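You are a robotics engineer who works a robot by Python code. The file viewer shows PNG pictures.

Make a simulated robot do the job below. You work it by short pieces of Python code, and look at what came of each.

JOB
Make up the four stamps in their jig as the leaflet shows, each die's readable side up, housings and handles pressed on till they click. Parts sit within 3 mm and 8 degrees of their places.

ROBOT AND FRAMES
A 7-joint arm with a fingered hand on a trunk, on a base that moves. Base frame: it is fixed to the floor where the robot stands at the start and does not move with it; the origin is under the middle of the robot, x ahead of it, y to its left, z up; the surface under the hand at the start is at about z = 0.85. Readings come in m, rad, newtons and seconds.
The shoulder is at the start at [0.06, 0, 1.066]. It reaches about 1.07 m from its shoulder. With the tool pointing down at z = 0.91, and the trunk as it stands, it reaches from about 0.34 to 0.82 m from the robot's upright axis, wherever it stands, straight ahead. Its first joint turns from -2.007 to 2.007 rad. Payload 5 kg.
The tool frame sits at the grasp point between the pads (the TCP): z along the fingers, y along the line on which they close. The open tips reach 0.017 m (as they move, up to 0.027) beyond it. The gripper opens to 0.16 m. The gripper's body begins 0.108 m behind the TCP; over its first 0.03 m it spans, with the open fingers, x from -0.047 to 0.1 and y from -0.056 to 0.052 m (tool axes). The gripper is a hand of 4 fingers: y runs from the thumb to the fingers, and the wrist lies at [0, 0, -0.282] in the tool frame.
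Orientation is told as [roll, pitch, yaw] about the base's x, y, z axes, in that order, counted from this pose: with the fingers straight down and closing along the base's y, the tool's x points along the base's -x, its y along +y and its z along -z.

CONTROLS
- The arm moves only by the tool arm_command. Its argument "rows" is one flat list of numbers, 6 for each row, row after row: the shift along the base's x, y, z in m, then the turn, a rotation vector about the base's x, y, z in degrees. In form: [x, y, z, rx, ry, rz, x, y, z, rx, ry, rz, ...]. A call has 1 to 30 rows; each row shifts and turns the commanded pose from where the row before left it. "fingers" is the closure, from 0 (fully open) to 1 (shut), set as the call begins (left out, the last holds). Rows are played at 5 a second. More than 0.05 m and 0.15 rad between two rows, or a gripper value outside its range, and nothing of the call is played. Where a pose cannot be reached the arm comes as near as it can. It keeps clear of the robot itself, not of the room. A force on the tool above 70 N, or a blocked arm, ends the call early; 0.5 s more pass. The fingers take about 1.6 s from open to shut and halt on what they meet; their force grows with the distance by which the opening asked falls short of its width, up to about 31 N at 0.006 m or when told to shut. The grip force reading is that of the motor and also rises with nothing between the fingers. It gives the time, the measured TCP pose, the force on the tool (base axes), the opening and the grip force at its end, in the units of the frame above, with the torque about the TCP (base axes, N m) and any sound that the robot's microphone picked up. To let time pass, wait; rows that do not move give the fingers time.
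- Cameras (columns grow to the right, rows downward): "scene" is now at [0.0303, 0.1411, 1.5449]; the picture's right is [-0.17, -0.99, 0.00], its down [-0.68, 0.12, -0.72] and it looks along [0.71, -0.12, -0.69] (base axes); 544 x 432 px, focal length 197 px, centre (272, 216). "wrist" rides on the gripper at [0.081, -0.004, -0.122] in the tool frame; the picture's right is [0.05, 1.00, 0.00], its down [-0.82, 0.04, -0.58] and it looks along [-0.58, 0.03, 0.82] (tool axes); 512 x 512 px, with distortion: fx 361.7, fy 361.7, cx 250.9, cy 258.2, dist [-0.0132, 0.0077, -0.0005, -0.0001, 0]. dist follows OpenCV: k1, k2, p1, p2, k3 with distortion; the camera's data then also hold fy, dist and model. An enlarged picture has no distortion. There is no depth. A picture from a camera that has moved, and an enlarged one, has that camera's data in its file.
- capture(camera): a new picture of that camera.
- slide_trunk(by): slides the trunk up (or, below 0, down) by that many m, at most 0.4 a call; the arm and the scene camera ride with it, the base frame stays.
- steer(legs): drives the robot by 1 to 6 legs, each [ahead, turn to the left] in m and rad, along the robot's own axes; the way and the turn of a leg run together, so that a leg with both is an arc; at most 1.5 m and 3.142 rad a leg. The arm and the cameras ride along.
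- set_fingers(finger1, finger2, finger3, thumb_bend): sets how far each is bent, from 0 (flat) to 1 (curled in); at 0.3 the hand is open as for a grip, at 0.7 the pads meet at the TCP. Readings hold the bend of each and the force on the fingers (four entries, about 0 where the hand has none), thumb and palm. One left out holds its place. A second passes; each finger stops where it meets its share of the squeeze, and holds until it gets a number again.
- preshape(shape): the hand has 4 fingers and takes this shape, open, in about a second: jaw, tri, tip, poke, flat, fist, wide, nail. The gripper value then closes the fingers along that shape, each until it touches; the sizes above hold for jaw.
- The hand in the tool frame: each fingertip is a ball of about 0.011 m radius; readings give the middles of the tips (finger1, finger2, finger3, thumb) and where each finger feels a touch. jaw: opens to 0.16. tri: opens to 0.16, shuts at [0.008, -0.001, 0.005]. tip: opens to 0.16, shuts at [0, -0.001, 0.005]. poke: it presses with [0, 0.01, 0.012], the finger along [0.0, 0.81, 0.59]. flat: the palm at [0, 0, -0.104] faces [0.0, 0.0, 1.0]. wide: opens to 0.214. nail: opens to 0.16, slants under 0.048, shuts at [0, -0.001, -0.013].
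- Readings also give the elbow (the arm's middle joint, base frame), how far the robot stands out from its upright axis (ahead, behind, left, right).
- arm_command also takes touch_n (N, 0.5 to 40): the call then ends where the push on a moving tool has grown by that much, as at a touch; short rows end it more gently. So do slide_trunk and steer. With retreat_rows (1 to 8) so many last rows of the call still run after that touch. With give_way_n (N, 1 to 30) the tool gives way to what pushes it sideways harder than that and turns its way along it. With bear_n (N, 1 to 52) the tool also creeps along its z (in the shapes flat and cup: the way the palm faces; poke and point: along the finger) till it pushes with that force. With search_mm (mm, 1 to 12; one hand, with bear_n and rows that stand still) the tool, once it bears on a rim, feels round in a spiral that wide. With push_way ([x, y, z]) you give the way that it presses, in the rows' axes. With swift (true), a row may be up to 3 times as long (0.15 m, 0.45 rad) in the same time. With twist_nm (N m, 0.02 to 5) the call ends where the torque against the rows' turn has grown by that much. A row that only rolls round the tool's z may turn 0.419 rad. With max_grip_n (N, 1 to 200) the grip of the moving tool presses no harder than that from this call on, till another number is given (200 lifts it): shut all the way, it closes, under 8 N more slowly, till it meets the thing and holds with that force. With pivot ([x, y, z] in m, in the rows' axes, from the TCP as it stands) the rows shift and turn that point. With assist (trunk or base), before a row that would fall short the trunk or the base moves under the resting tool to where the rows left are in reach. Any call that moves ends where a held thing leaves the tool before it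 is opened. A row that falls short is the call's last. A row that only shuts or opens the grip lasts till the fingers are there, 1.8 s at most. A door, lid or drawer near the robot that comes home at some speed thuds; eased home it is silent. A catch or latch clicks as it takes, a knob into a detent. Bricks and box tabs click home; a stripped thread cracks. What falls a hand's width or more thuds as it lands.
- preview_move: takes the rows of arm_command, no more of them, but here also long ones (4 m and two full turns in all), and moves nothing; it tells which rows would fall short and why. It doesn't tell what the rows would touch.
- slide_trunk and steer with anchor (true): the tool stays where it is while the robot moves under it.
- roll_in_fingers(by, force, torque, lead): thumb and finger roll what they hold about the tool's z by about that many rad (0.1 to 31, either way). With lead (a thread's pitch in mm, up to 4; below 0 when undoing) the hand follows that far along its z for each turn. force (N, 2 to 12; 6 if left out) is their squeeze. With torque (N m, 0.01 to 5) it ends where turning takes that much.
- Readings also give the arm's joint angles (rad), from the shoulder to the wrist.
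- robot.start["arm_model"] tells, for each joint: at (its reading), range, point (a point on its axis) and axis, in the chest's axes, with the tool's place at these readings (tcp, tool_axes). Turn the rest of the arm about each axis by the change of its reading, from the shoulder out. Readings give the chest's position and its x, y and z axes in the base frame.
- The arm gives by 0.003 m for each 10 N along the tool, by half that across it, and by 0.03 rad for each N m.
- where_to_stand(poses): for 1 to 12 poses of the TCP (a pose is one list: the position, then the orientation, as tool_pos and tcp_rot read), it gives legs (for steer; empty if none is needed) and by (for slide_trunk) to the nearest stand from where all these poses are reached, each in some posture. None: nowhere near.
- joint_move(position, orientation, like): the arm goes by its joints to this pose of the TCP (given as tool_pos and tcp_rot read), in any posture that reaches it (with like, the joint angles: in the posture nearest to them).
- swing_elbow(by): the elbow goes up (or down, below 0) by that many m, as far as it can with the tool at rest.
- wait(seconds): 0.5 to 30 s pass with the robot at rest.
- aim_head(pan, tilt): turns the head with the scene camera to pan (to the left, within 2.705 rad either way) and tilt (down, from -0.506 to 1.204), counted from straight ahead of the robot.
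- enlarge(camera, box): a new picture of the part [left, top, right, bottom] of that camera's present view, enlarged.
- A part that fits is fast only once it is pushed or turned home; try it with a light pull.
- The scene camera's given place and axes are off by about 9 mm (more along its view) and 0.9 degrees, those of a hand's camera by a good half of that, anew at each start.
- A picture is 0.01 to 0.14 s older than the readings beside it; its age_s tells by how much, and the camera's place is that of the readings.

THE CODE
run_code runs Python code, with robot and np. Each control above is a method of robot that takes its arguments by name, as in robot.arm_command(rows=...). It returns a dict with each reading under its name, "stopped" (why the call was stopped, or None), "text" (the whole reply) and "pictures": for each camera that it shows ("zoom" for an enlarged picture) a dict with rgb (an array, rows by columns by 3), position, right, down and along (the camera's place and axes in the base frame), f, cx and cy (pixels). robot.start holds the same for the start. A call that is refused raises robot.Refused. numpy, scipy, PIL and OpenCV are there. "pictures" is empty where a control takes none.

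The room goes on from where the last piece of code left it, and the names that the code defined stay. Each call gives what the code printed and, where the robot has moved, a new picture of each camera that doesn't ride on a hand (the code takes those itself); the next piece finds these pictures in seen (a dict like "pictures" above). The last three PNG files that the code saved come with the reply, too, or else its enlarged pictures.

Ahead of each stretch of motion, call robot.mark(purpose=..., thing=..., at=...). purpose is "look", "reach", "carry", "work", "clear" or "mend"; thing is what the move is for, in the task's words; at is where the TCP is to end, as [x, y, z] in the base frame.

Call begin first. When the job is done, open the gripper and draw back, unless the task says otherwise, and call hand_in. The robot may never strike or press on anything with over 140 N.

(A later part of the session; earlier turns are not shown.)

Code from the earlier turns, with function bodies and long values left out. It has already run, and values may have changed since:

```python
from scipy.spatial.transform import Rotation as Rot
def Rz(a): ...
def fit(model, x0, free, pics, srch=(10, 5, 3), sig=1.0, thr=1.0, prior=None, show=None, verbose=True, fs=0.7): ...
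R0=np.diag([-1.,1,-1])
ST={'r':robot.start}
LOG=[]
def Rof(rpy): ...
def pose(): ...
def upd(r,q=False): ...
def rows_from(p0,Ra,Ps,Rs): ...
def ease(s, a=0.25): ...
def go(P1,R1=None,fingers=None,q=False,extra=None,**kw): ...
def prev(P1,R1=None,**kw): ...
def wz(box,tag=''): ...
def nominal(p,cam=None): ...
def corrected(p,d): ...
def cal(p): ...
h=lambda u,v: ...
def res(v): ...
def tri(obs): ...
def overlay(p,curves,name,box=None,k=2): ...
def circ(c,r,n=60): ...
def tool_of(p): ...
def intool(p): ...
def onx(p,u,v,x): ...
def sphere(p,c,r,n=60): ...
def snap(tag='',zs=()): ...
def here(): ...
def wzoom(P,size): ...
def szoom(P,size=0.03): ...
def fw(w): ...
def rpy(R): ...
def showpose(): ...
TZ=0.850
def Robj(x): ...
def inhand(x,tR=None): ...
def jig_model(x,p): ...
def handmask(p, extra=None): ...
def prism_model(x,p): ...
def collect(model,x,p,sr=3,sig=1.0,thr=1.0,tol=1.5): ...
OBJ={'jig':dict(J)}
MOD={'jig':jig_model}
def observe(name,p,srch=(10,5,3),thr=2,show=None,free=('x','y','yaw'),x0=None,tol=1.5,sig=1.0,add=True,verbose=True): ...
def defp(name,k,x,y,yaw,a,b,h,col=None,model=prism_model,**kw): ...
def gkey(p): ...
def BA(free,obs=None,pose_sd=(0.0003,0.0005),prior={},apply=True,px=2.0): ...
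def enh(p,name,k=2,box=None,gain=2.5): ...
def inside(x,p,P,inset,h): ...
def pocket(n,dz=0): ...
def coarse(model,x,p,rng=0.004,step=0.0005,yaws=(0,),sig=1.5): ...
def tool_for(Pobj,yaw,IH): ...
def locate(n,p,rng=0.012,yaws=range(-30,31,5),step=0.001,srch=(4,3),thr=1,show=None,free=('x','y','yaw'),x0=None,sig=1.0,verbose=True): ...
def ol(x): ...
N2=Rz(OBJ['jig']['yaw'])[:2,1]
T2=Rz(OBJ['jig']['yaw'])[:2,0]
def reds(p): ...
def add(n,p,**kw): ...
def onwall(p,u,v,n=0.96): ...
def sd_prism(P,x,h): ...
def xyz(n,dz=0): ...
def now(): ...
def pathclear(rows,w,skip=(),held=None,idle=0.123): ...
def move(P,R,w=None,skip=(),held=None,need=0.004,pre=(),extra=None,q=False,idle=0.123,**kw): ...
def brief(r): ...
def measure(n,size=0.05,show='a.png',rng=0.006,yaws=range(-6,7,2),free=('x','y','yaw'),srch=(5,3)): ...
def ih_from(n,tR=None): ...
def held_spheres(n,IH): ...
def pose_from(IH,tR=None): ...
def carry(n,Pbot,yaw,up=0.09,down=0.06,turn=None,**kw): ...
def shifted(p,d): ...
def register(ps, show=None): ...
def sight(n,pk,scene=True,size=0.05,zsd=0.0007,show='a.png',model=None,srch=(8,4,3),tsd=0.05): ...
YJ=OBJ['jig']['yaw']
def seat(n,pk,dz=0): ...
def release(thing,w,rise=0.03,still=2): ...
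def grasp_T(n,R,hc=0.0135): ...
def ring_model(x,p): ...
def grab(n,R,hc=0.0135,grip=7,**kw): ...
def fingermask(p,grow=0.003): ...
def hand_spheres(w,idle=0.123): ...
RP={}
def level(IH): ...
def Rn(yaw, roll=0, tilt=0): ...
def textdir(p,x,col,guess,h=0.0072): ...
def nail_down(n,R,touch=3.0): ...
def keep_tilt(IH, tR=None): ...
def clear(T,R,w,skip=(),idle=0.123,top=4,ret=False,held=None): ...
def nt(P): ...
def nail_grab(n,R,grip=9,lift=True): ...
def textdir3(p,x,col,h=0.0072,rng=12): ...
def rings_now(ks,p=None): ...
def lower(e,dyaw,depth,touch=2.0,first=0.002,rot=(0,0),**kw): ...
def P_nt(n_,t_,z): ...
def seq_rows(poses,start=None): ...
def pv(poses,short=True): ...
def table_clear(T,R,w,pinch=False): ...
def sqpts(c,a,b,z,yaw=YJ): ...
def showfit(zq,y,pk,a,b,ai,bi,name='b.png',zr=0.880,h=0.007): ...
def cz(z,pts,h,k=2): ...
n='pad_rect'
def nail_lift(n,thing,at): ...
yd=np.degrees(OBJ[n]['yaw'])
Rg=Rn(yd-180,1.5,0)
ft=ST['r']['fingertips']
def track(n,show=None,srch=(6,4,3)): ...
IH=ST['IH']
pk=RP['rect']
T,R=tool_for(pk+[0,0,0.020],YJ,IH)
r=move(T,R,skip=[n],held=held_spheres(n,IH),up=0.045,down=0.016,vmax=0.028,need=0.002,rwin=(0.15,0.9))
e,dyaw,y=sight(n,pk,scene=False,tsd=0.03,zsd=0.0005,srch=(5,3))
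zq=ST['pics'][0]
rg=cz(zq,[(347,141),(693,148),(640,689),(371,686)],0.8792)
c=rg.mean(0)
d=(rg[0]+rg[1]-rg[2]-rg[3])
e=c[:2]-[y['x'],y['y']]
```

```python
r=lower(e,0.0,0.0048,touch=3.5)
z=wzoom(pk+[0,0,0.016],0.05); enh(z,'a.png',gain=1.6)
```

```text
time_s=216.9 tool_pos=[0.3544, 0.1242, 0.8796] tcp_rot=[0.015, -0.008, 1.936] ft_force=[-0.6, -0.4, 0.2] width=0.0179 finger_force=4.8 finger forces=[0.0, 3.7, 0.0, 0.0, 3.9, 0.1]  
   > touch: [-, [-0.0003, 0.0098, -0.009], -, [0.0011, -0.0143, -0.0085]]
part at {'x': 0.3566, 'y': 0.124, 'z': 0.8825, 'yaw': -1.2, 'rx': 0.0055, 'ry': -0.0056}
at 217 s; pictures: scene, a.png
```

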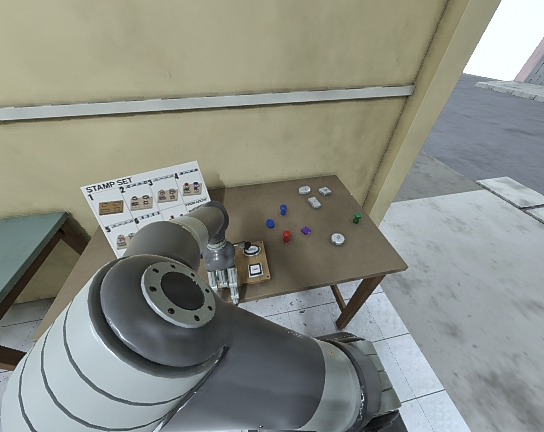

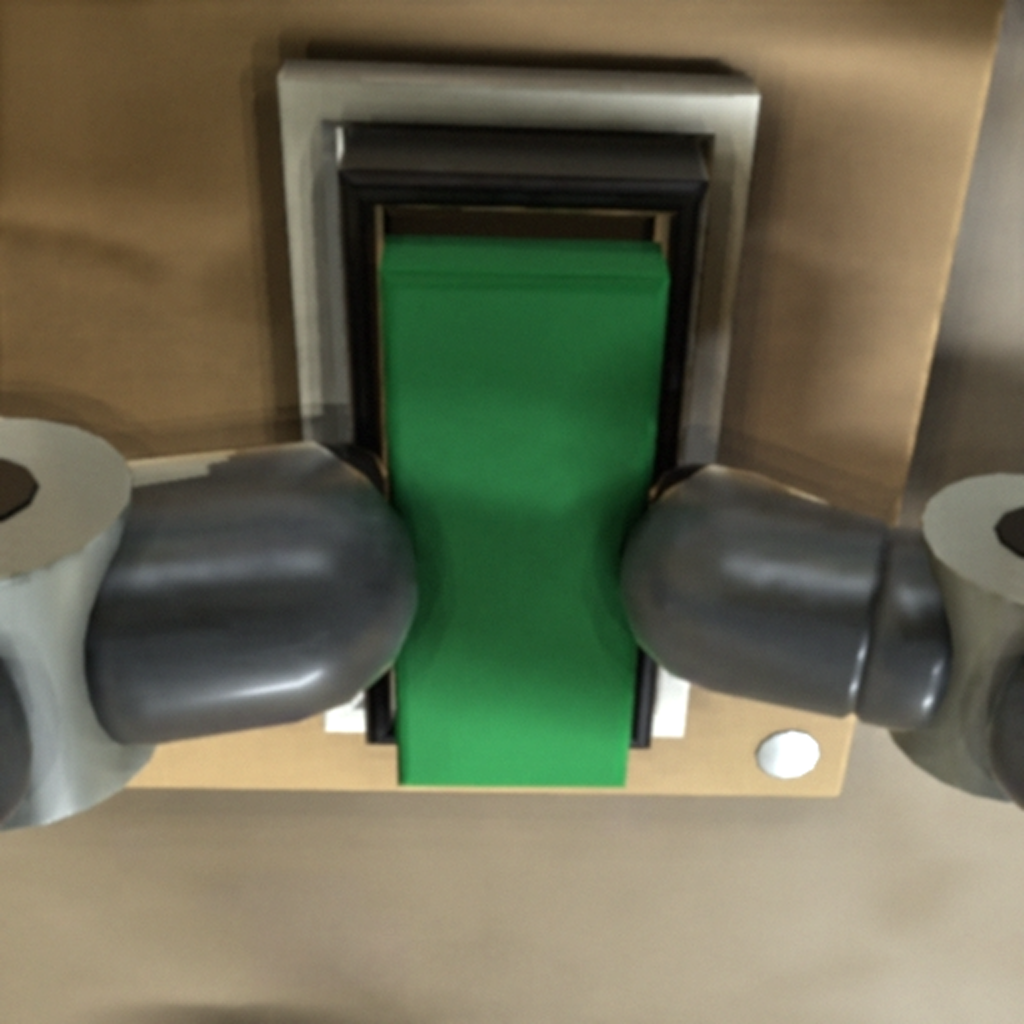

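```python
def rel(z,corners,zr=0.8792,k=2):
    x0=dict(OBJ[n],**pose_from(ST['IH'],here())); fingermask(z)
    y=fit(MOD[n],x0,['x','y','yaw'],[z],srch=(6,3),thr=1,verbose=False)
    rg=cz(z,corners,zr,k); c=rg.mean(0); d=(rg[0]+rg[1]-rg[2]-rg[3]); e=c[:2]-[y['x'],y['y']]
    print([round(float(np.linalg.norm(rg[i]-rg[(i+1)%4]))*1000,1) for i in range(4)],'e n,t',round(e@N2*1000,2),round(e@T2*1000,2),'dyaw',round((np.degrees(np.arctan2(d[1],d[0])-y['yaw'])+45)%90-45,2),'bottom',round(y['z'],4))
    return e
e=rel(z,[(341,174),(708,182),(650,748),(367,743)])
```

```text
[31.7, 66.8, 31.9, 66.3] e n,t 0.22 -0.82 dyaw -0.28 bottom 0.8835
at 217 s; pictures: none, as the robot has not moved
```

```python
t,R=now(); robot.mark(purpose='clear',thing='green pad',at=t.tolist())
r=upd(robot.arm_command(rows=[0]*12,fingers=fw(0.043)))
z=wzoom(pk+[0,0,0.016],0.05); enh(z,'a.png',gain=1.6)
```

```text
time_s=218.6 tool_pos=[0.3544, 0.1242, 0.8796] tcp_rot=[0.015, -0.008, 1.936] ft_force=[-0.3, 0.4, 0.1] width=0.0415 finger_force=0.0 finger forces=[0.0, 0.0, 0.0, 0.0, 0.1, 0.0]  
   > mean force: [-0.07, 0.06, 0.18]
at 219 s; pictures: scene, a.png
```

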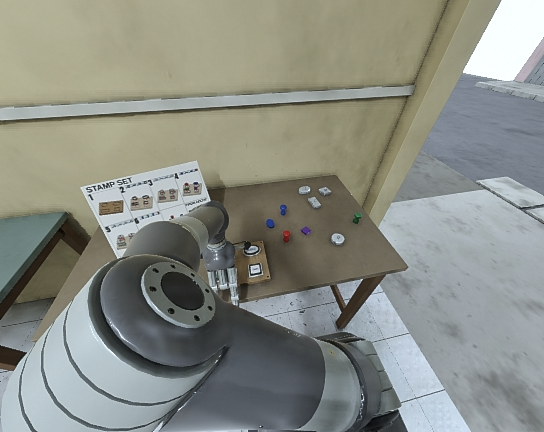

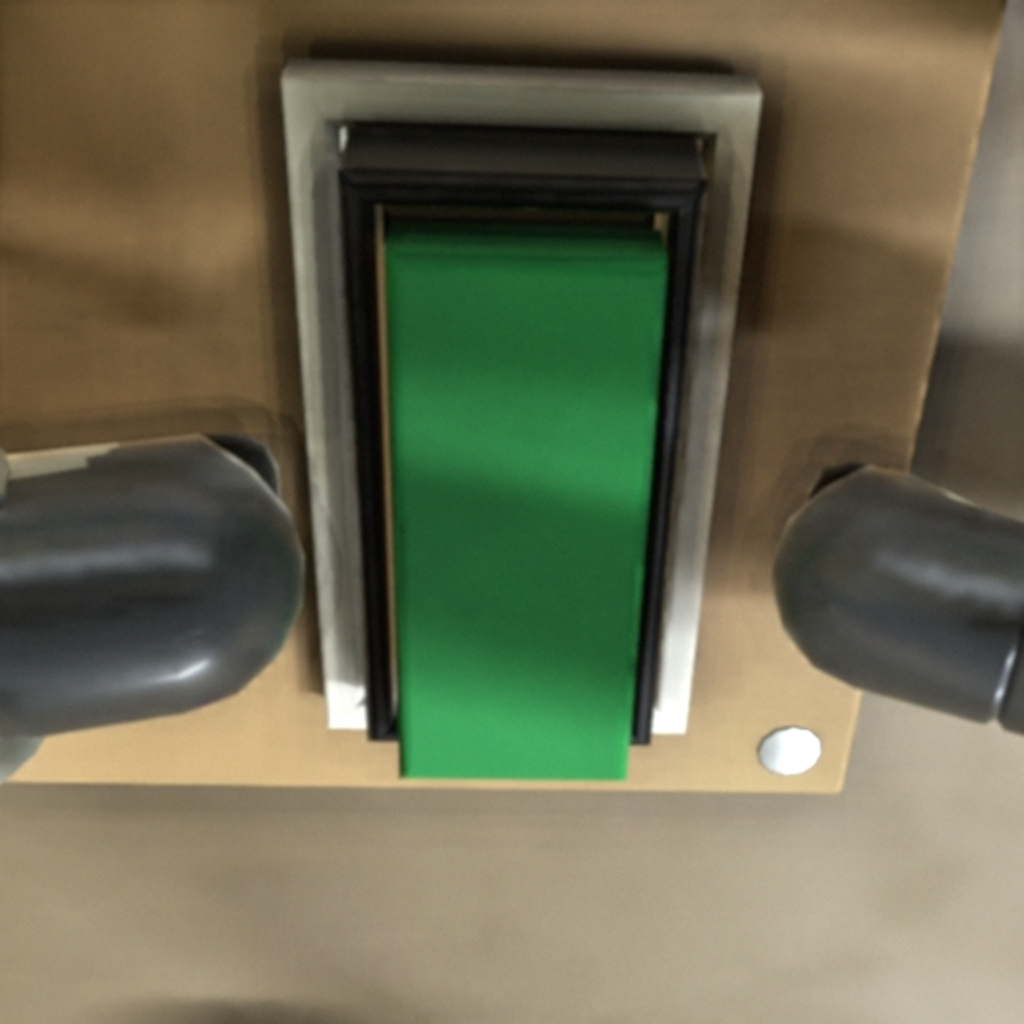

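```python
fingermask(z)
x0=dict(OBJ[n],**pose_from(ST['IH'],here())); print({k:round(float(x0[k]),4) for k in ('x','y','z','rx','ry','yaw')})
x1=dict(x0,z=x0['z']-0.002)
y=fit(MOD[n],x1,['x','y','z','rx','ry','yaw'],[z],srch=(8,4,3),thr=1,show='a.png')
Ro=Robj(y); o=np.array([y['x'],y['y'],y['z']]); print('ends z',(o+Ro@[0.0288,0,0]).round(4),(o+Ro@[-0.0288,0,0]).round(4))
s=szoom(pk+[0,0,0.015],0.05); enh(s,'b.png',gain=1.2)
```

```text
{'x': 0.3567, 'y': 0.1235, 'z': 0.8834, 'rx': 0.0056, 'ry': -0.0055, 'yaw': -1.2}
{'x': 0.3569, 'y': 0.1231, 'z': 0.8828, 'rx': 0.0308, 'ry': 0.0128, 'yaw': -1.1998} n 64 med 0.11 inl 1.0
ends z [0.3673 0.0963 0.8818] [0.3464 0.15   0.8837]
at 219 s; pictures: a.png, b.png
```

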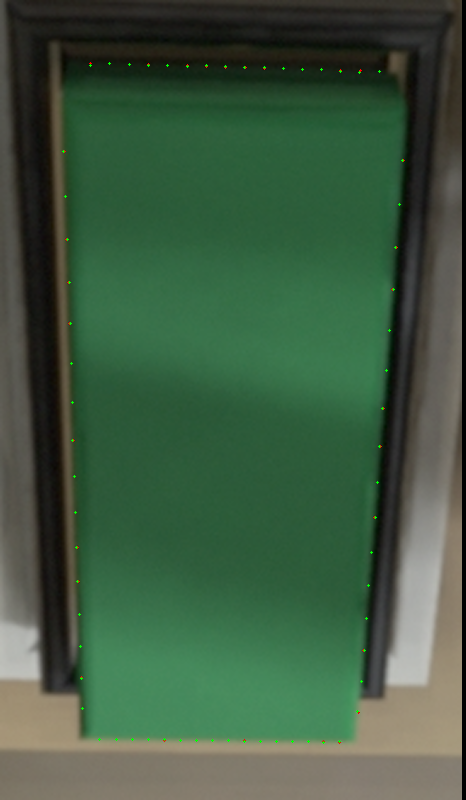

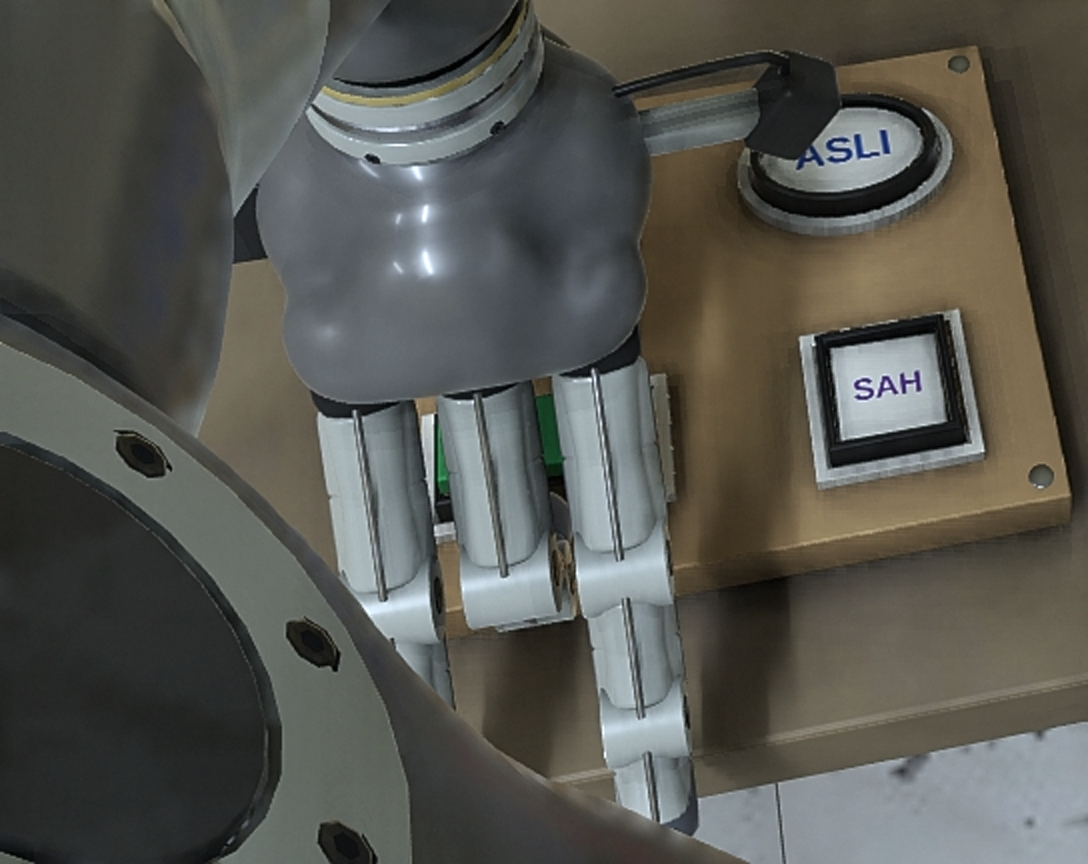

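```python
t,R=now(); robot.mark(purpose='mend',thing='green pad, hung on the ring edge',at=(t+np.r_[T2*0.002,0]).tolist())
d=np.r_[T2*0.001+N2*0.0001,0]
r=upd(robot.arm_command(rows=[0]*18,fingers=1.0,max_grip_n=6))
r=upd(robot.arm_command(rows=[float(v) for v in [*d,0,0,0]*2]))
z=wzoom(pk+[0,0,0.016],0.05); enh(z,'a.png',gain=1.6)
```

```text
time_s=220.7 tool_pos=[0.3546, 0.1252, 0.8808] tcp_rot=[0.013, -0.007, 1.936] ft_force=[0.3, -0.3, 2.6] width=0.0163 finger_force=6.0 finger forces=[0.0, 4.9, 0.1, 0.1, 5.4, 0.0]  
   > mean force: [-0.02, 0.04, 0.87]
   > touch: [-, [0.0005, 0.0084, -0.0029], -, [-0.0008, -0.0146, -0.0034]]
time_s=221.5 tool_pos=[0.3551, 0.1227, 0.8823] tcp_rot=[0.014, -0.009, 1.935] ft_force=[-2.1, 1.3, 4.7] width=0.016 finger_force=6.8 finger forces=[0.0, 6.1, 0.1, 0.1, 5.1, 0.1]  
   > touch: [-, [0.0013, 0.0091, -0.0026], -, [-0.0009, -0.0158, -0.0027]]
at 221 s; pictures: scene, a.png
```

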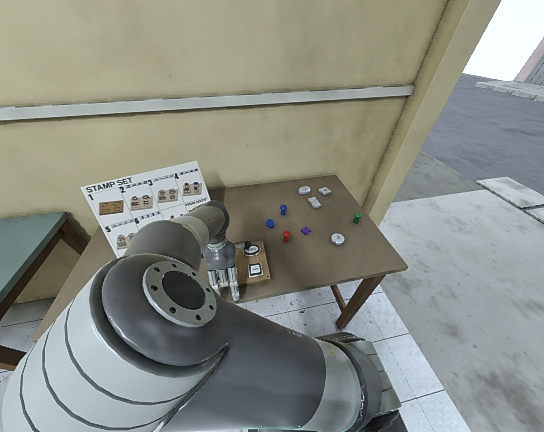

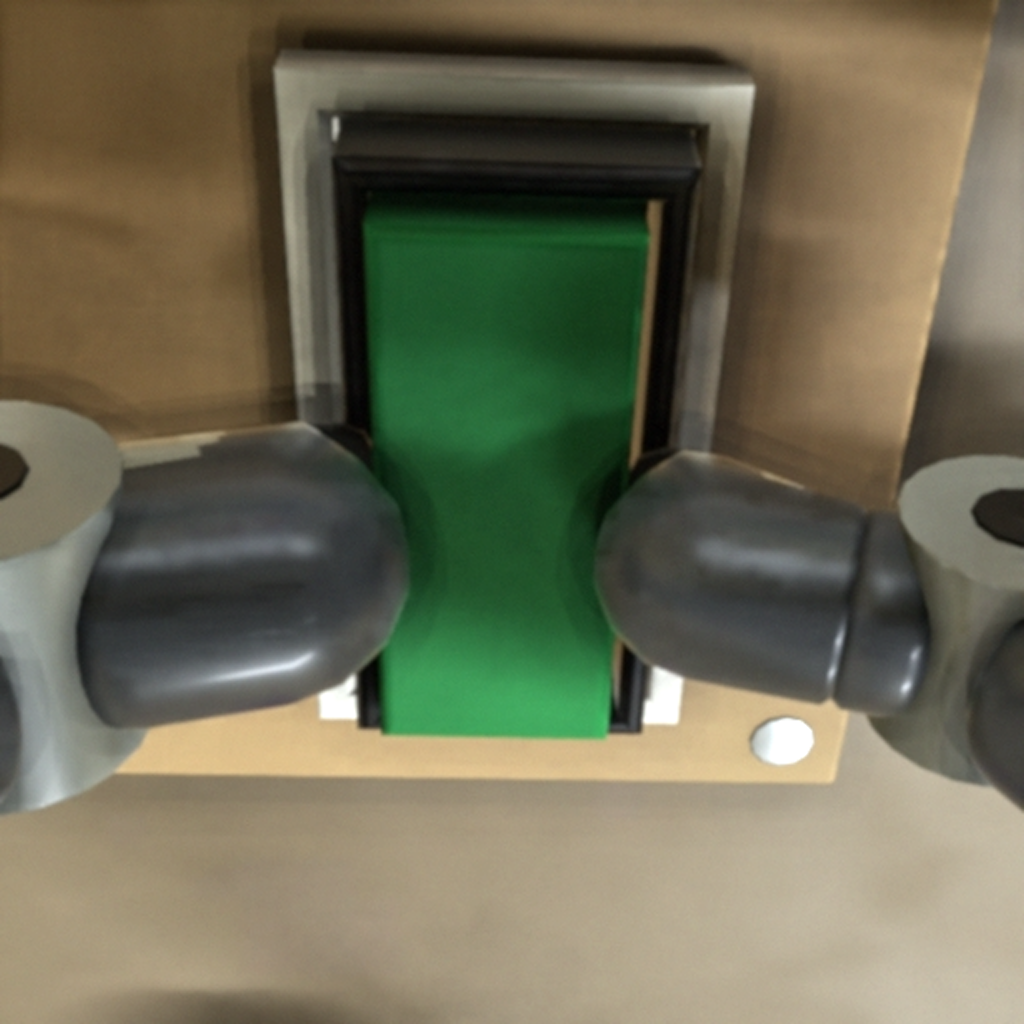

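```python
t,R=now(); robot.mark(purpose='clear',thing='green pad',at=(t+[0,0,0.003]).tolist())
r=upd(robot.arm_command(rows=[0]*6+[0,0,0.003,0,0,0],fingers=fw(0.043)))
z=wzoom(pk+[0,0,0.016],0.05); enh(z,'a.png',gain=1.6); fingermask(z)
d=register([z,fingermask(ST['snap'])]); zq=shifted(z,d)
x1=dict(OBJ[n],x=pk[0],y=pk[1],z=0.876,yaw=YJ,rx=0,ry=0)
y=fit(MOD[n],x1,['x','y','z','rx','ry','yaw'],[zq],srch=(12,6,3),thr=1,show='b.png')
```

```text
time_s=223.6 tool_pos=[0.3575, 0.1218, 0.884] tcp_rot=[0.014, -0.009, 1.935] ft_force=[-0.7, 0.0, -0.3] width=0.0415 finger_force=0.0 finger forces=[0.0, 0.1, 0.1, 0.0, 0.0, 0.0]  
register mm [-0.5  2.8  0.1] n 140 med 0.6 | read-cam [2.1 2.8 0.2]
{'x': 0.3575, 'y': 0.1229, 'z': 0.8802, 'rx': -0.0184, 'ry': -0.0094, 'yaw': -1.2012} n 64 med 0.16 inl 1.0
at 224 s; pictures: scene, a.png, b.png
```

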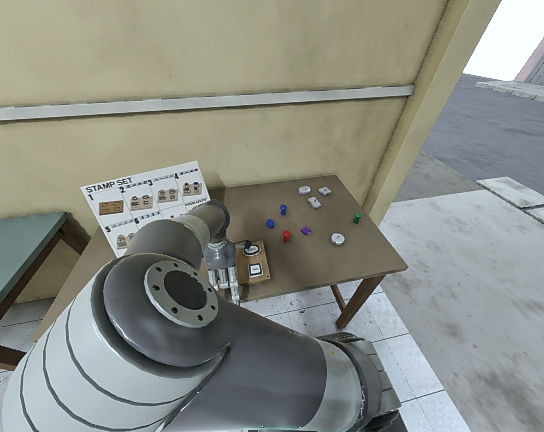

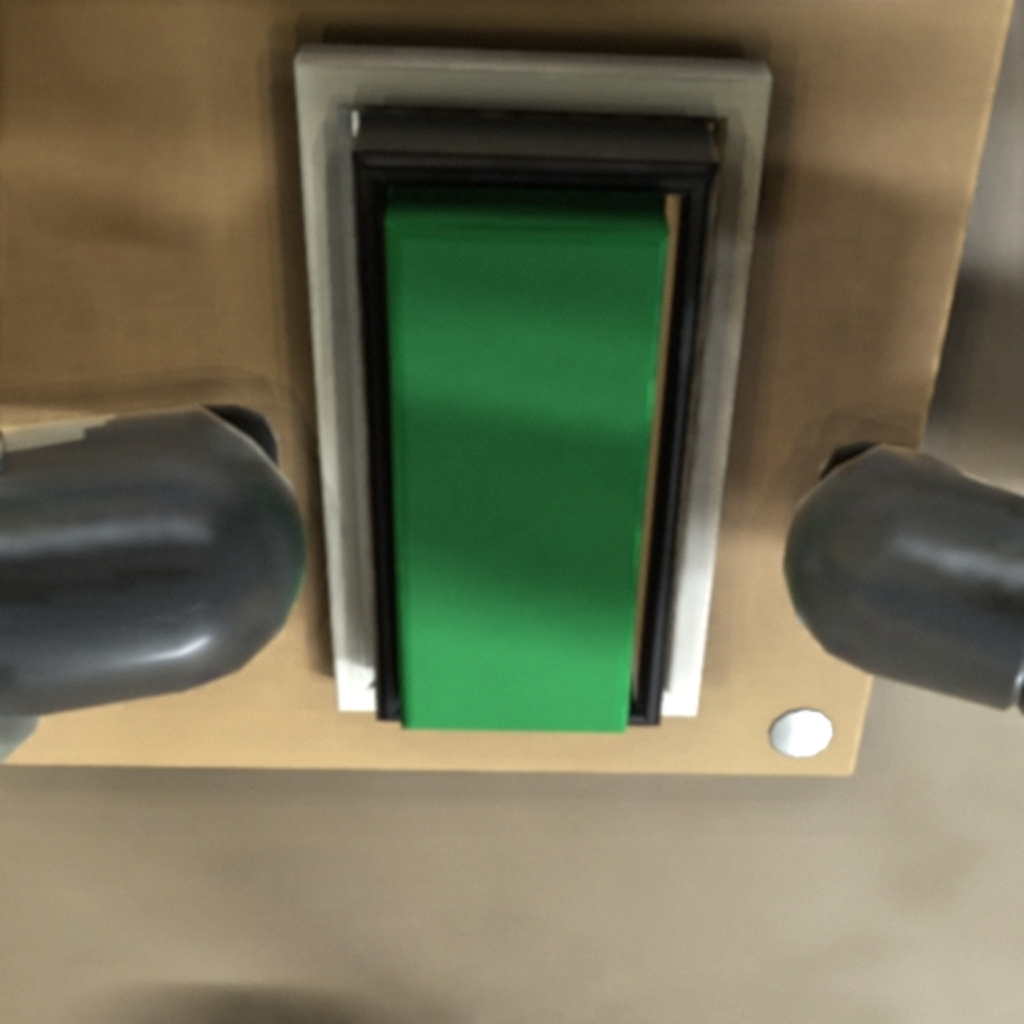

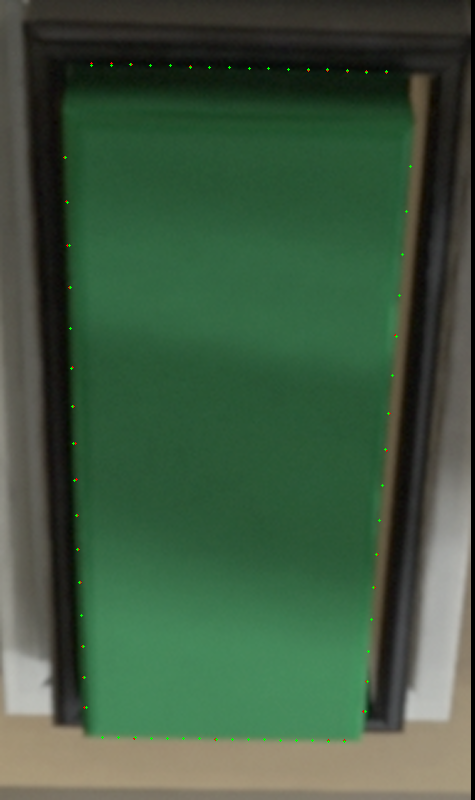

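```python
OBJ['pad_rect'].update(x=RP['rect'][0],y=RP['rect'][1],z=0.8785,yaw=YJ)
def plan(P1,R1=None,up=0,down=0,vmax=0.045,wmax=0.14,turn=None,start=None,rwin=(0,1),nmin=2,o1=(0,0,0),o2=(0,0,0)):
    p0,Ra=start or pose(); P1=np.array(P1,float); R1=Ra if R1 is None else R1
    s=np.linspace(0,1,400)[:,None]
    c1=(p0+[0,0,up] if up else p0+(P1-p0)/3)+np.array(o1); c2=(P1+[0,0,down] if down else P1+(p0-P1)/3)+np.array(o2)
    B=(1-s)**3*p0+3*s*(1-s)**2*c1+3*s*s*(1-s)*c2+s**3*P1
    ya=np.arctan2(Ra[1,1],Ra[0,1]); yb=np.arctan2(R1[1,1],R1[0,1]); dy=(yb-ya+np.pi)%(2*np.pi)-np.pi
    if turn is not None: dy+=2*np.pi*round((np.radians(turn)-dy)/(2*np.pi))
    rest=Rot.from_matrix((Rz(dy)@Ra).T@R1).as_rotvec()
    u=np.clip((s[:,0]-rwin[0])/(rwin[1]-rwin[0]),0,1)
    ang=np.hypot(dy,np.linalg.norm(rest))
    cost=np.r_[0,np.cumsum(np.maximum(np.linalg.norm(np.diff(B,axis=0),axis=1)/vmax,np.diff(u)*ang/wmax)+1e-9)]
    T=cost[-1]; a=min(0.3,1.5/max(T,1e-6)); n=max(nmin,int(np.ceil(T/(1-a))))
    e=ease(np.arange(1,n+1)/n,a)*T
    Ps=np.stack([np.interp(e,cost,B[:,i]) for i in range(3)],1); us=np.interp(e,cost,u)
    Rs=[Rz(dy*k)@Ra@Rot.from_rotvec(rest*k).as_matrix() for k in us]
    return rows_from(p0,Ra,Ps,Rs),Ps
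n='pad_sq'; yd=np.degrees(OBJ[n]['yaw']); Rg=Rn(yd-90,1.5,0)
clear(xyz(n),Rg,0.043,skip=[n])
robot.mark(purpose='reach',thing='purple pad',at=xyz(n,0.001).tolist())
r=move(xyz(n,0.02),Rg,w=0.043,skip=[n,'ring_rect','pad_rect','die_rect'],pre=[0,0,0.005,0,0,0],up=0.07,down=0.08,rwin=(0.12,0.85),need=0.008)
y=measure(n,size=0.05); print(np.degrees(y['yaw']))
s=szoom(RP['rect']+[0,0,0.015],0.05); enh(s,'b.png',gain=1.2)
```

```text
clear: handle red 7, h_rect 46, h_round 68, handle blue 74
19 rows, path clear: handle red 13, ring_round 19, jig 20
time_s=227.9 tool_pos=[0.6408, -0.1532, 0.8689] tcp_rot=[0.026, 0.001, -2.306] ft_force=[-0.7, -0.2, 0.6] width=0.0416 finger_force=0.0 finger forces=[0.0, 0.0, 0.0, 0.0, 0.0, 0.0]  
pad_sq {'x': 0.6428, 'y': -0.1542, 'yaw': -0.7314} n 64 med 1.49 inl 0.5
  shift mm [0.6 0.9] deg -0.1
-41.90378652550379
at 228 s; pictures: scene, a.png, b.png
```

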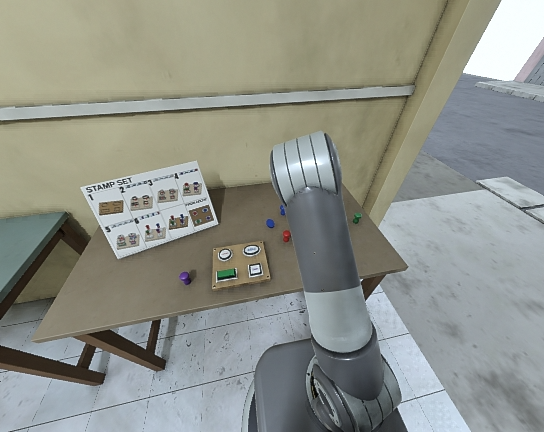

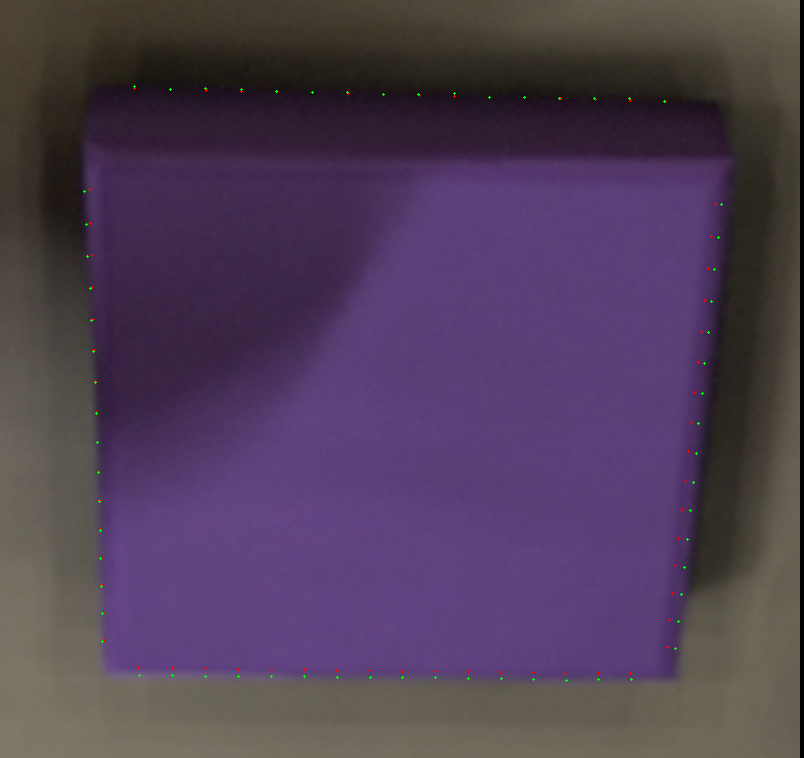

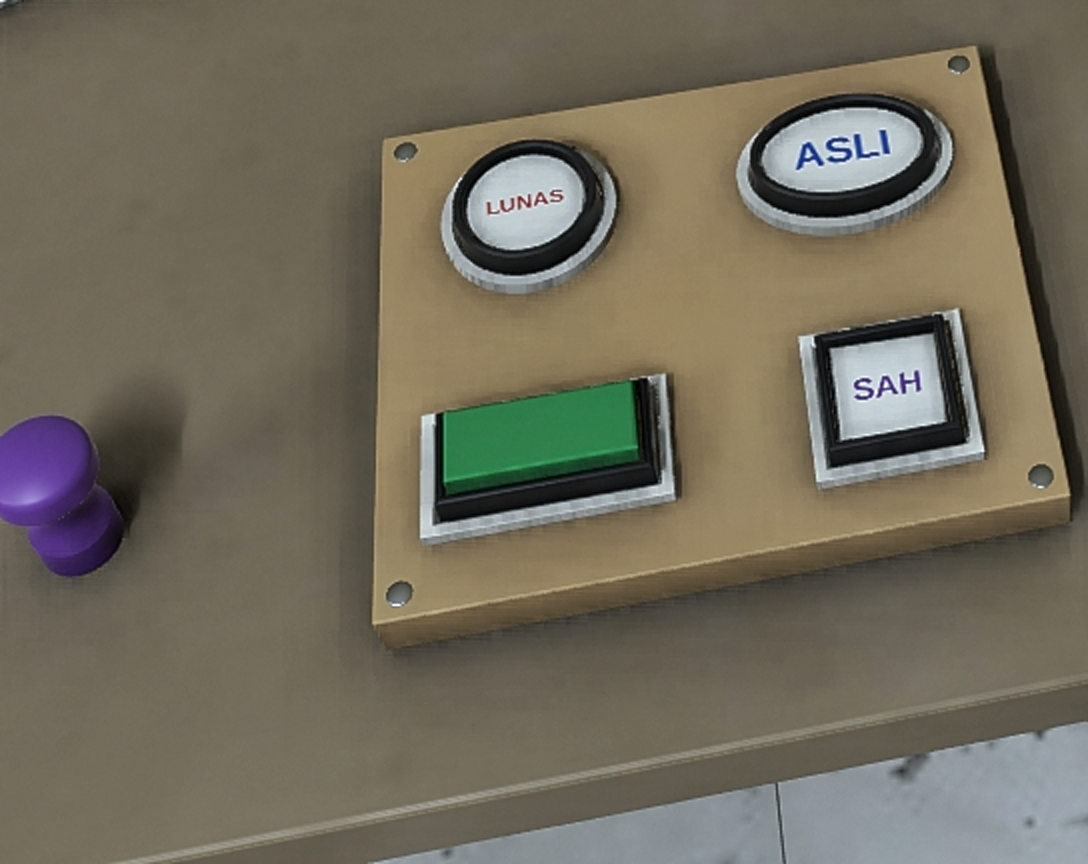

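```python
OBJ[n].update(z=0.851,h=0.0074,a=0.0166,b=0.0166)
yy=fit(MOD[n],OBJ[n],['x','y','yaw','a','b'],[ST['z']],srch=(5,3),thr=0.7)
y=measure(n,size=0.05)
def nail_grab(n,R,grip=9):
    t,Ra=now(); e=np.r_[xyz(n)[:2],TZ]-t; rv=np.degrees(Rot.from_matrix(R@Ra.T).as_rotvec()); d=-e[2]+0.003
    rows=[e[0],e[1],-0.003,*rv]; d-=0.003
    while d>1e-6:
        s=0.004 if d>0.009 else 0.0015; rows+=[0,0,-s,0,0,0]; d-=s
    r=upd(robot.arm_command(rows=[float(a) for a in rows],touch_n=3.0))
    r=upd(robot.arm_command(rows=[0]*18,bear_n=4)); print('at',((now()[0]-xyz(n))*1000).round(1))
    r=upd(robot.arm_command(rows=[0]*30,fingers=1.0,max_grip_n=grip,bear_n=3)); print('at',((now()[0]-xyz(n))*1000).round(1),r['fingertips'])
    ST['IH']=ih_from(n); track(n)
yd=np.degrees(OBJ[n]['yaw']); Rg=Rn(yd-90,1.5,0)
nail_grab(n,Rg)
ft=ST['r']['fingertips']; print('centre gap less width',round(ft[1][1]-ft[3][1]-2*OBJ[n]['b'],4))
y=nail_lift(n,'purple pad',np.r_[RP['sq'][:2],0.881])
```

```text
{'x': 0.643, 'y': -0.1544, 'yaw': -0.7272, 'a': 0.0167, 'b': 0.0167} n 64 med 0.16 inl 1.0
pad_sq {'x': 0.6431, 'y': -0.1544, 'yaw': -0.7275} n 64 med 0.4 inl 1.0
  shift mm [ 0.3 -0.2] deg 0.2
time_s=230.3 tool_pos=[0.6412, -0.1537, 0.8491] tcp_rot=[0.024, 0.003, -2.297] ft_force=[-0.2, 0.7, 1.2] width=0.042 finger_force=0.0 finger forces=[0.0, 0.0, 0.0, 0.0, 1.2, 0.0] STOP: stopped in row 9: the force on the tool changed by as much as was aske
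   > touch: [-, -, -, [0.0, -0.0339, -0.0008]]
time_s=231.1 tool_pos=[0.6418, -0.1538, 0.8502] tcp_rot=[0.024, 0.003, -2.297] ft_force=[0.1, -0.2, 4.6] width=0.0426 finger_force=0.2 finger forces=[0.0, 0.0, 0.0, 0.0, 3.8, 0.0]  
   > mean force: [0.13, -0.13, 2.16]
   > touch: [-, -, -, [0.0001, -0.0342, -0.0016]]
at [-0.6 -0.3 -1.2]
time_s=232.8 tool_pos=[0.6437, -0.1559, 0.8508] tcp_rot=[0.041, 0.004, -2.298] ft_force=[1.0, -1.1, 5.8] width=0.0274 finger_force=4.9 finger forces=[2.5, 4.2, 2.9, 0.0, 4.9, 0.1]  
   > mean force: [-0.02, 0.06, 3.32]
   > touch: [[0.0308, 0.1109, 0.0044], [-0.0001, 0.0144, -0.0092], [-0.0304, 0.1102, 0.0043], [0.0001, -0.0193, -0.0092]]
at [ 0.9 -1.8 -0.9] [[0.0304, 0.111, -0.0054], [0.0001, 0.0241, -0.0125], [-0.0302, 0.1108, -0.0051], [-0.0001, -0.0284, -0.0144]]
{'x': 0.6418, 'y': -0.1543, 'z': 0.8511, 'rx': -0.0272, 'ry': -0.0033, 'yaw': -0.7251} n 46 med 0.23 inl 0.91
in hand [ 0.2 -2.  -1.8] rot [-1.2  1.  90.1]
centre gap less width 0.0193
time_s=233.9 tool_pos=[0.642, -0.1535, 0.8611] tcp_rot=[0.031, 0.002, -2.299] ft_force=[1.1, -0.5, 0.6] width=0.0274 finger_force=5.2 finger forces=[0.1, 4.2, 0.0, 0.0, 3.9, 0.0]  
   > touch: [-, [-0.0003, 0.0154, -0.0092], -, [0.0005, -0.0198, -0.0089]]
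[[0.0301, 0.1093, -0.0028], [0.0001, 0.0241, -0.0125], [-0.03, 0.1086, -0.0032], [-0.0001, -0.0284, -0.0144]]
{'x': 0.6407, 'y': -0.1529, 'z': 0.8633, 'rx': -0.0322, 'ry': -0.0068, 'yaw': -0.7258} n 46 med 0.13 inl 0.98
in hand [ 0.4 -1.9 -1.9] rot [-1.3  0.3 90. ]
at 234 s; pictures: scene, b.png, a.png
```

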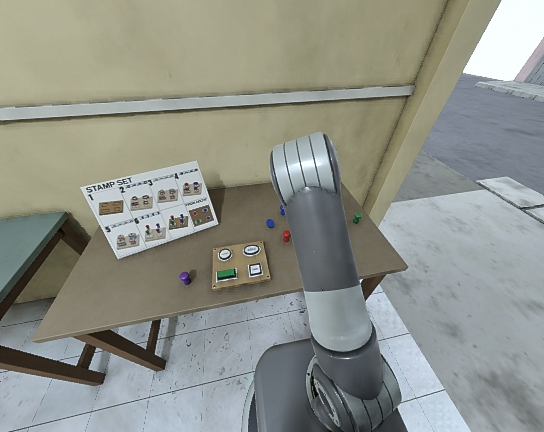

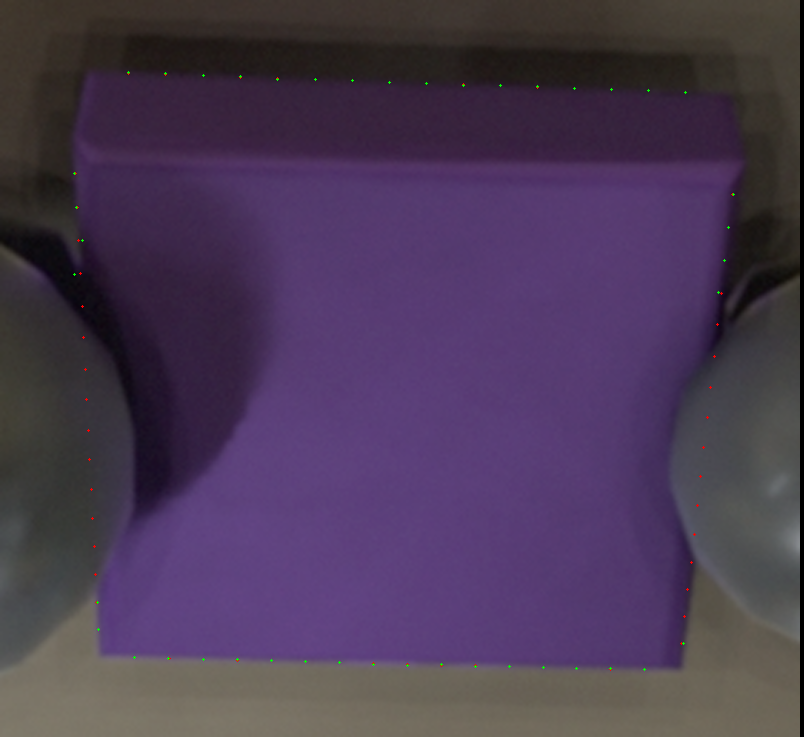

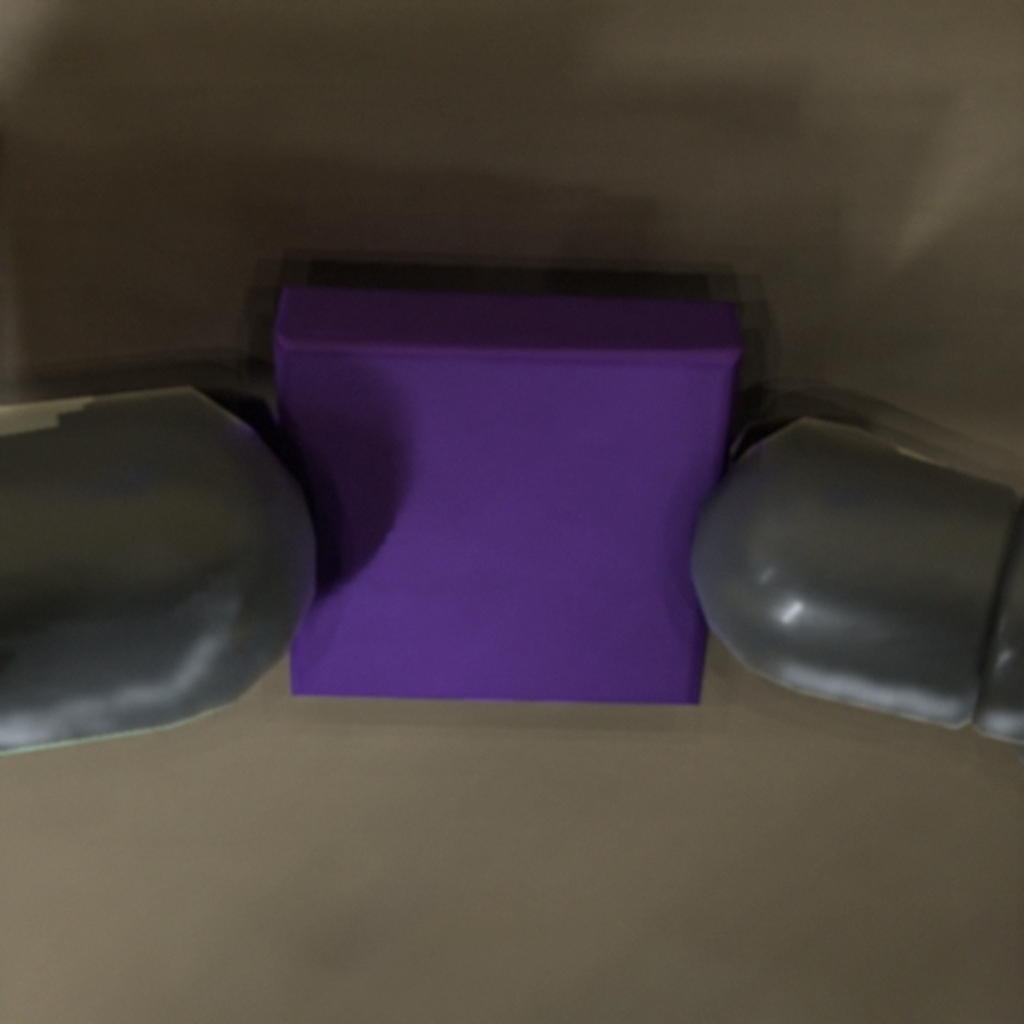

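```python
IH=ST['IH']; pk=RP['sq']
IH=ST['IH']=(IH[0],R0.T@Rot.from_euler('xyz',[0.0,0.5,90],degrees=True).as_matrix())
T,R=tool_for(pk+[0,0,0.0205],YJ,IH); print(T,np.degrees(rpy(R)))
r=move(T,R,skip=[n],held=held_spheres(n,IH),up=0.04,down=0.035,o1=(-0.05,-0.04,0),o2=(0.0,-0.04,0),vmax=0.028,need=0.004,rwin=(0.15,0.9))
print(r['fingertips'])
ST['use']=['sq']
e,dyaw,y=sight(n,pk,scene=False,tsd=0.03,zsd=0.0005,srch=(5,3)); enh(ST['pics'][0],'c.png',gain=1.6)
s=szoom(pk+[0,0,0.015],0.05); enh(s,'b.png',gain=1.2)
```

```text
[0.39552527 0.0223014  0.88519499] [   0.5          0.        -158.9109848]
14 rows, path clear: ring_sq 6, die_sq 13, handle red 19
time_s=237.1 tool_pos=[0.3962, 0.0225, 0.8841] tcp_rot=[0.007, -0.001, -2.773] ft_force=[0.4, -1.1, -0.3] width=0.0274 finger_force=5.4 finger forces=[0.0, 3.8, 0.0, 0.0, 3.6, 0.0]  
   > touch: [-, [0.0004, 0.0154, -0.0092], -, [0.0003, -0.019, -0.009]]
[[0.0301, 0.1093, -0.0028], [0.0001, 0.0241, -0.0125], [-0.03, 0.1086, -0.0032], [-0.0001, -0.0284, -0.0144]]
register mm [-1.9 -0.  -0.7] n 87 med 0.41 | read-cam [-0.9  0.8 -1.3]
{'x': 0.3951, 'y': 0.0238, 'z': 0.8866, 'rx': -0.0001, 'ry': 0.0228, 'yaw': -1.2065} n 42 med 0.08 inl 0.95
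in hand [ 0.6 -2.  -1.8] rot [-1.1  0.9 89.6]
to go mm [0.1 0.5] yaw 0.2 tilt [-0.   1.3] bottom over floor 20.1
at 237 s; pictures: scene, a.png, c.png, b.png
```

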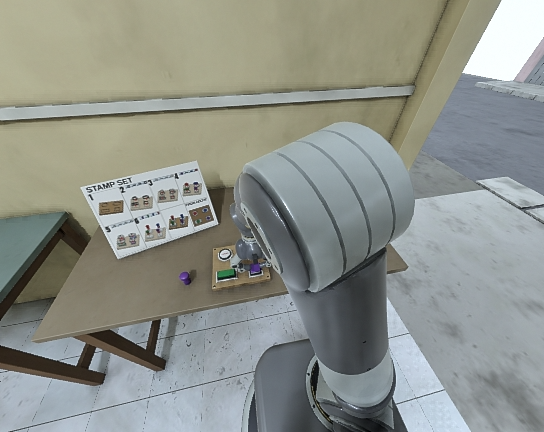

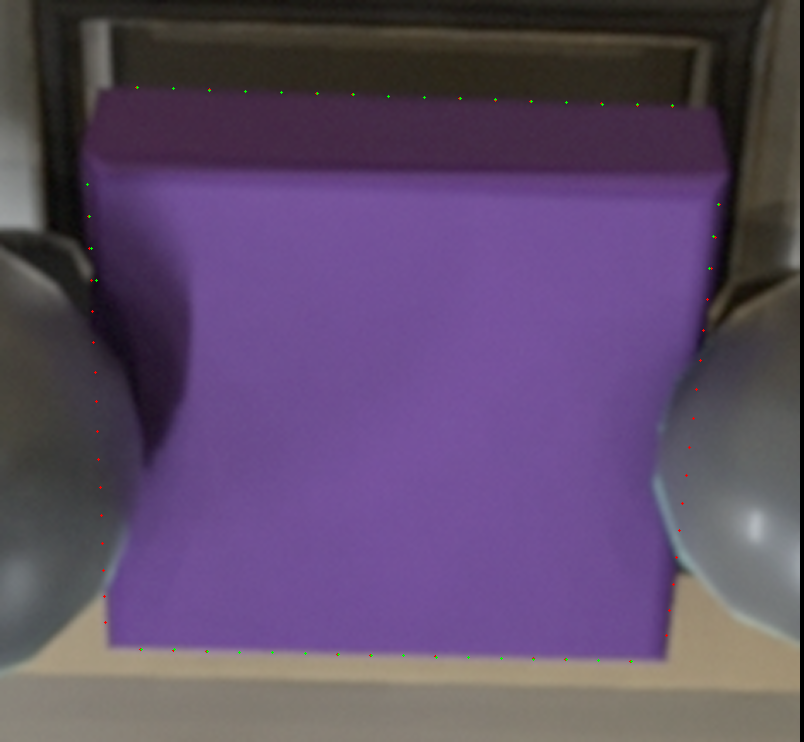

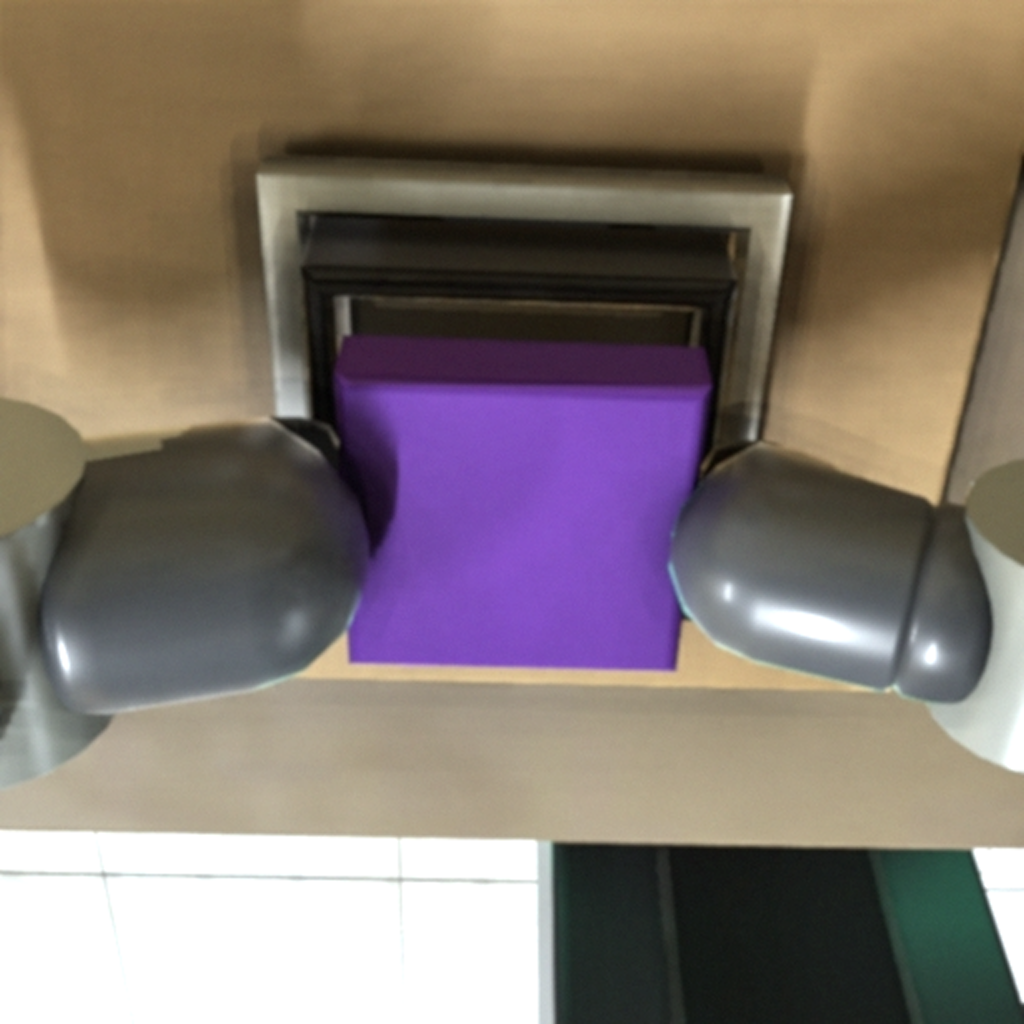

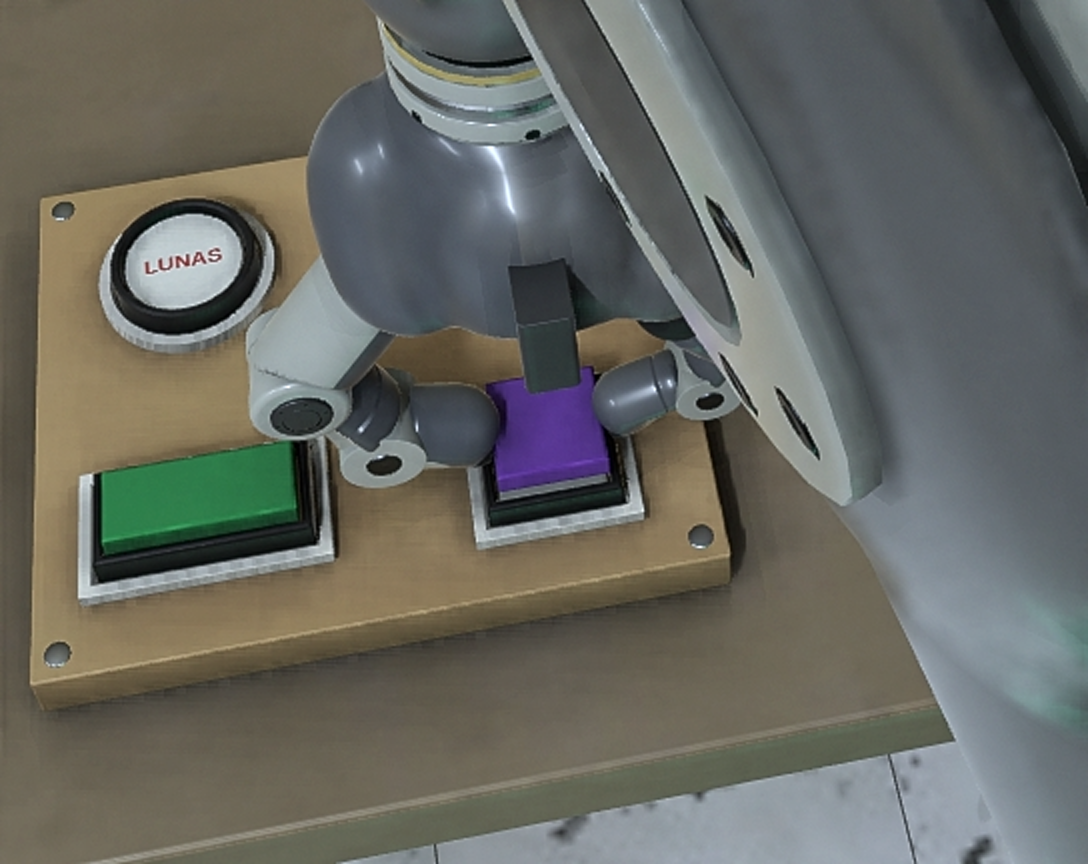

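```python
zq=ST['pics'][0]
for zr in (0.8792,0.880,0.8808):
    q=cz(zq,[(304,266),(738,281)],zr); c=q.mean(0)[:2]-N2*0.0205; ee=c-[y['x'],y['y']]
    print(zr,round(np.linalg.norm(q[0]-q[1])*1000,2),'e n,t',round(ee@N2*1000,2),round(ee@T2*1000,2))
print('jig based n,t',e@N2*1000,e@T2*1000)
s2=szoom(pk+[0,0,0.015],0.025); s2['reading']=LOG[-1]; fingermask(s2)
ys=fit(MOD[n],y,['x','y'],[s2],srch=(6,3),thr=1,show='a.png'); print((np.array([ys['x']-y['x'],ys['y']-y['y']])*1000).round(2))
yb=fit(MOD[n],y,['x','y','z'],[zq,s2],srch=(4,3),thr=1)
enh(s2,'b.png',gain=1.5)
```

```text
0.8792 41.56 e n,t -0.47 -0.19
0.88 41.3 e n,t -0.09 -0.2
0.8808 41.04 e n,t 0.29 -0.21
jig based n,t 0.2499572327812443 -0.4117396645482362
{'x': 0.3932, 'y': 0.0233} n 37 med 0.26 inl 1.0
[-1.9 -0.5]
{'x': 0.3943, 'y': 0.0235, 'z': 0.8855} n 77 med 0.63 inl 0.97
at 237 s; pictures: a.png, b.png
```

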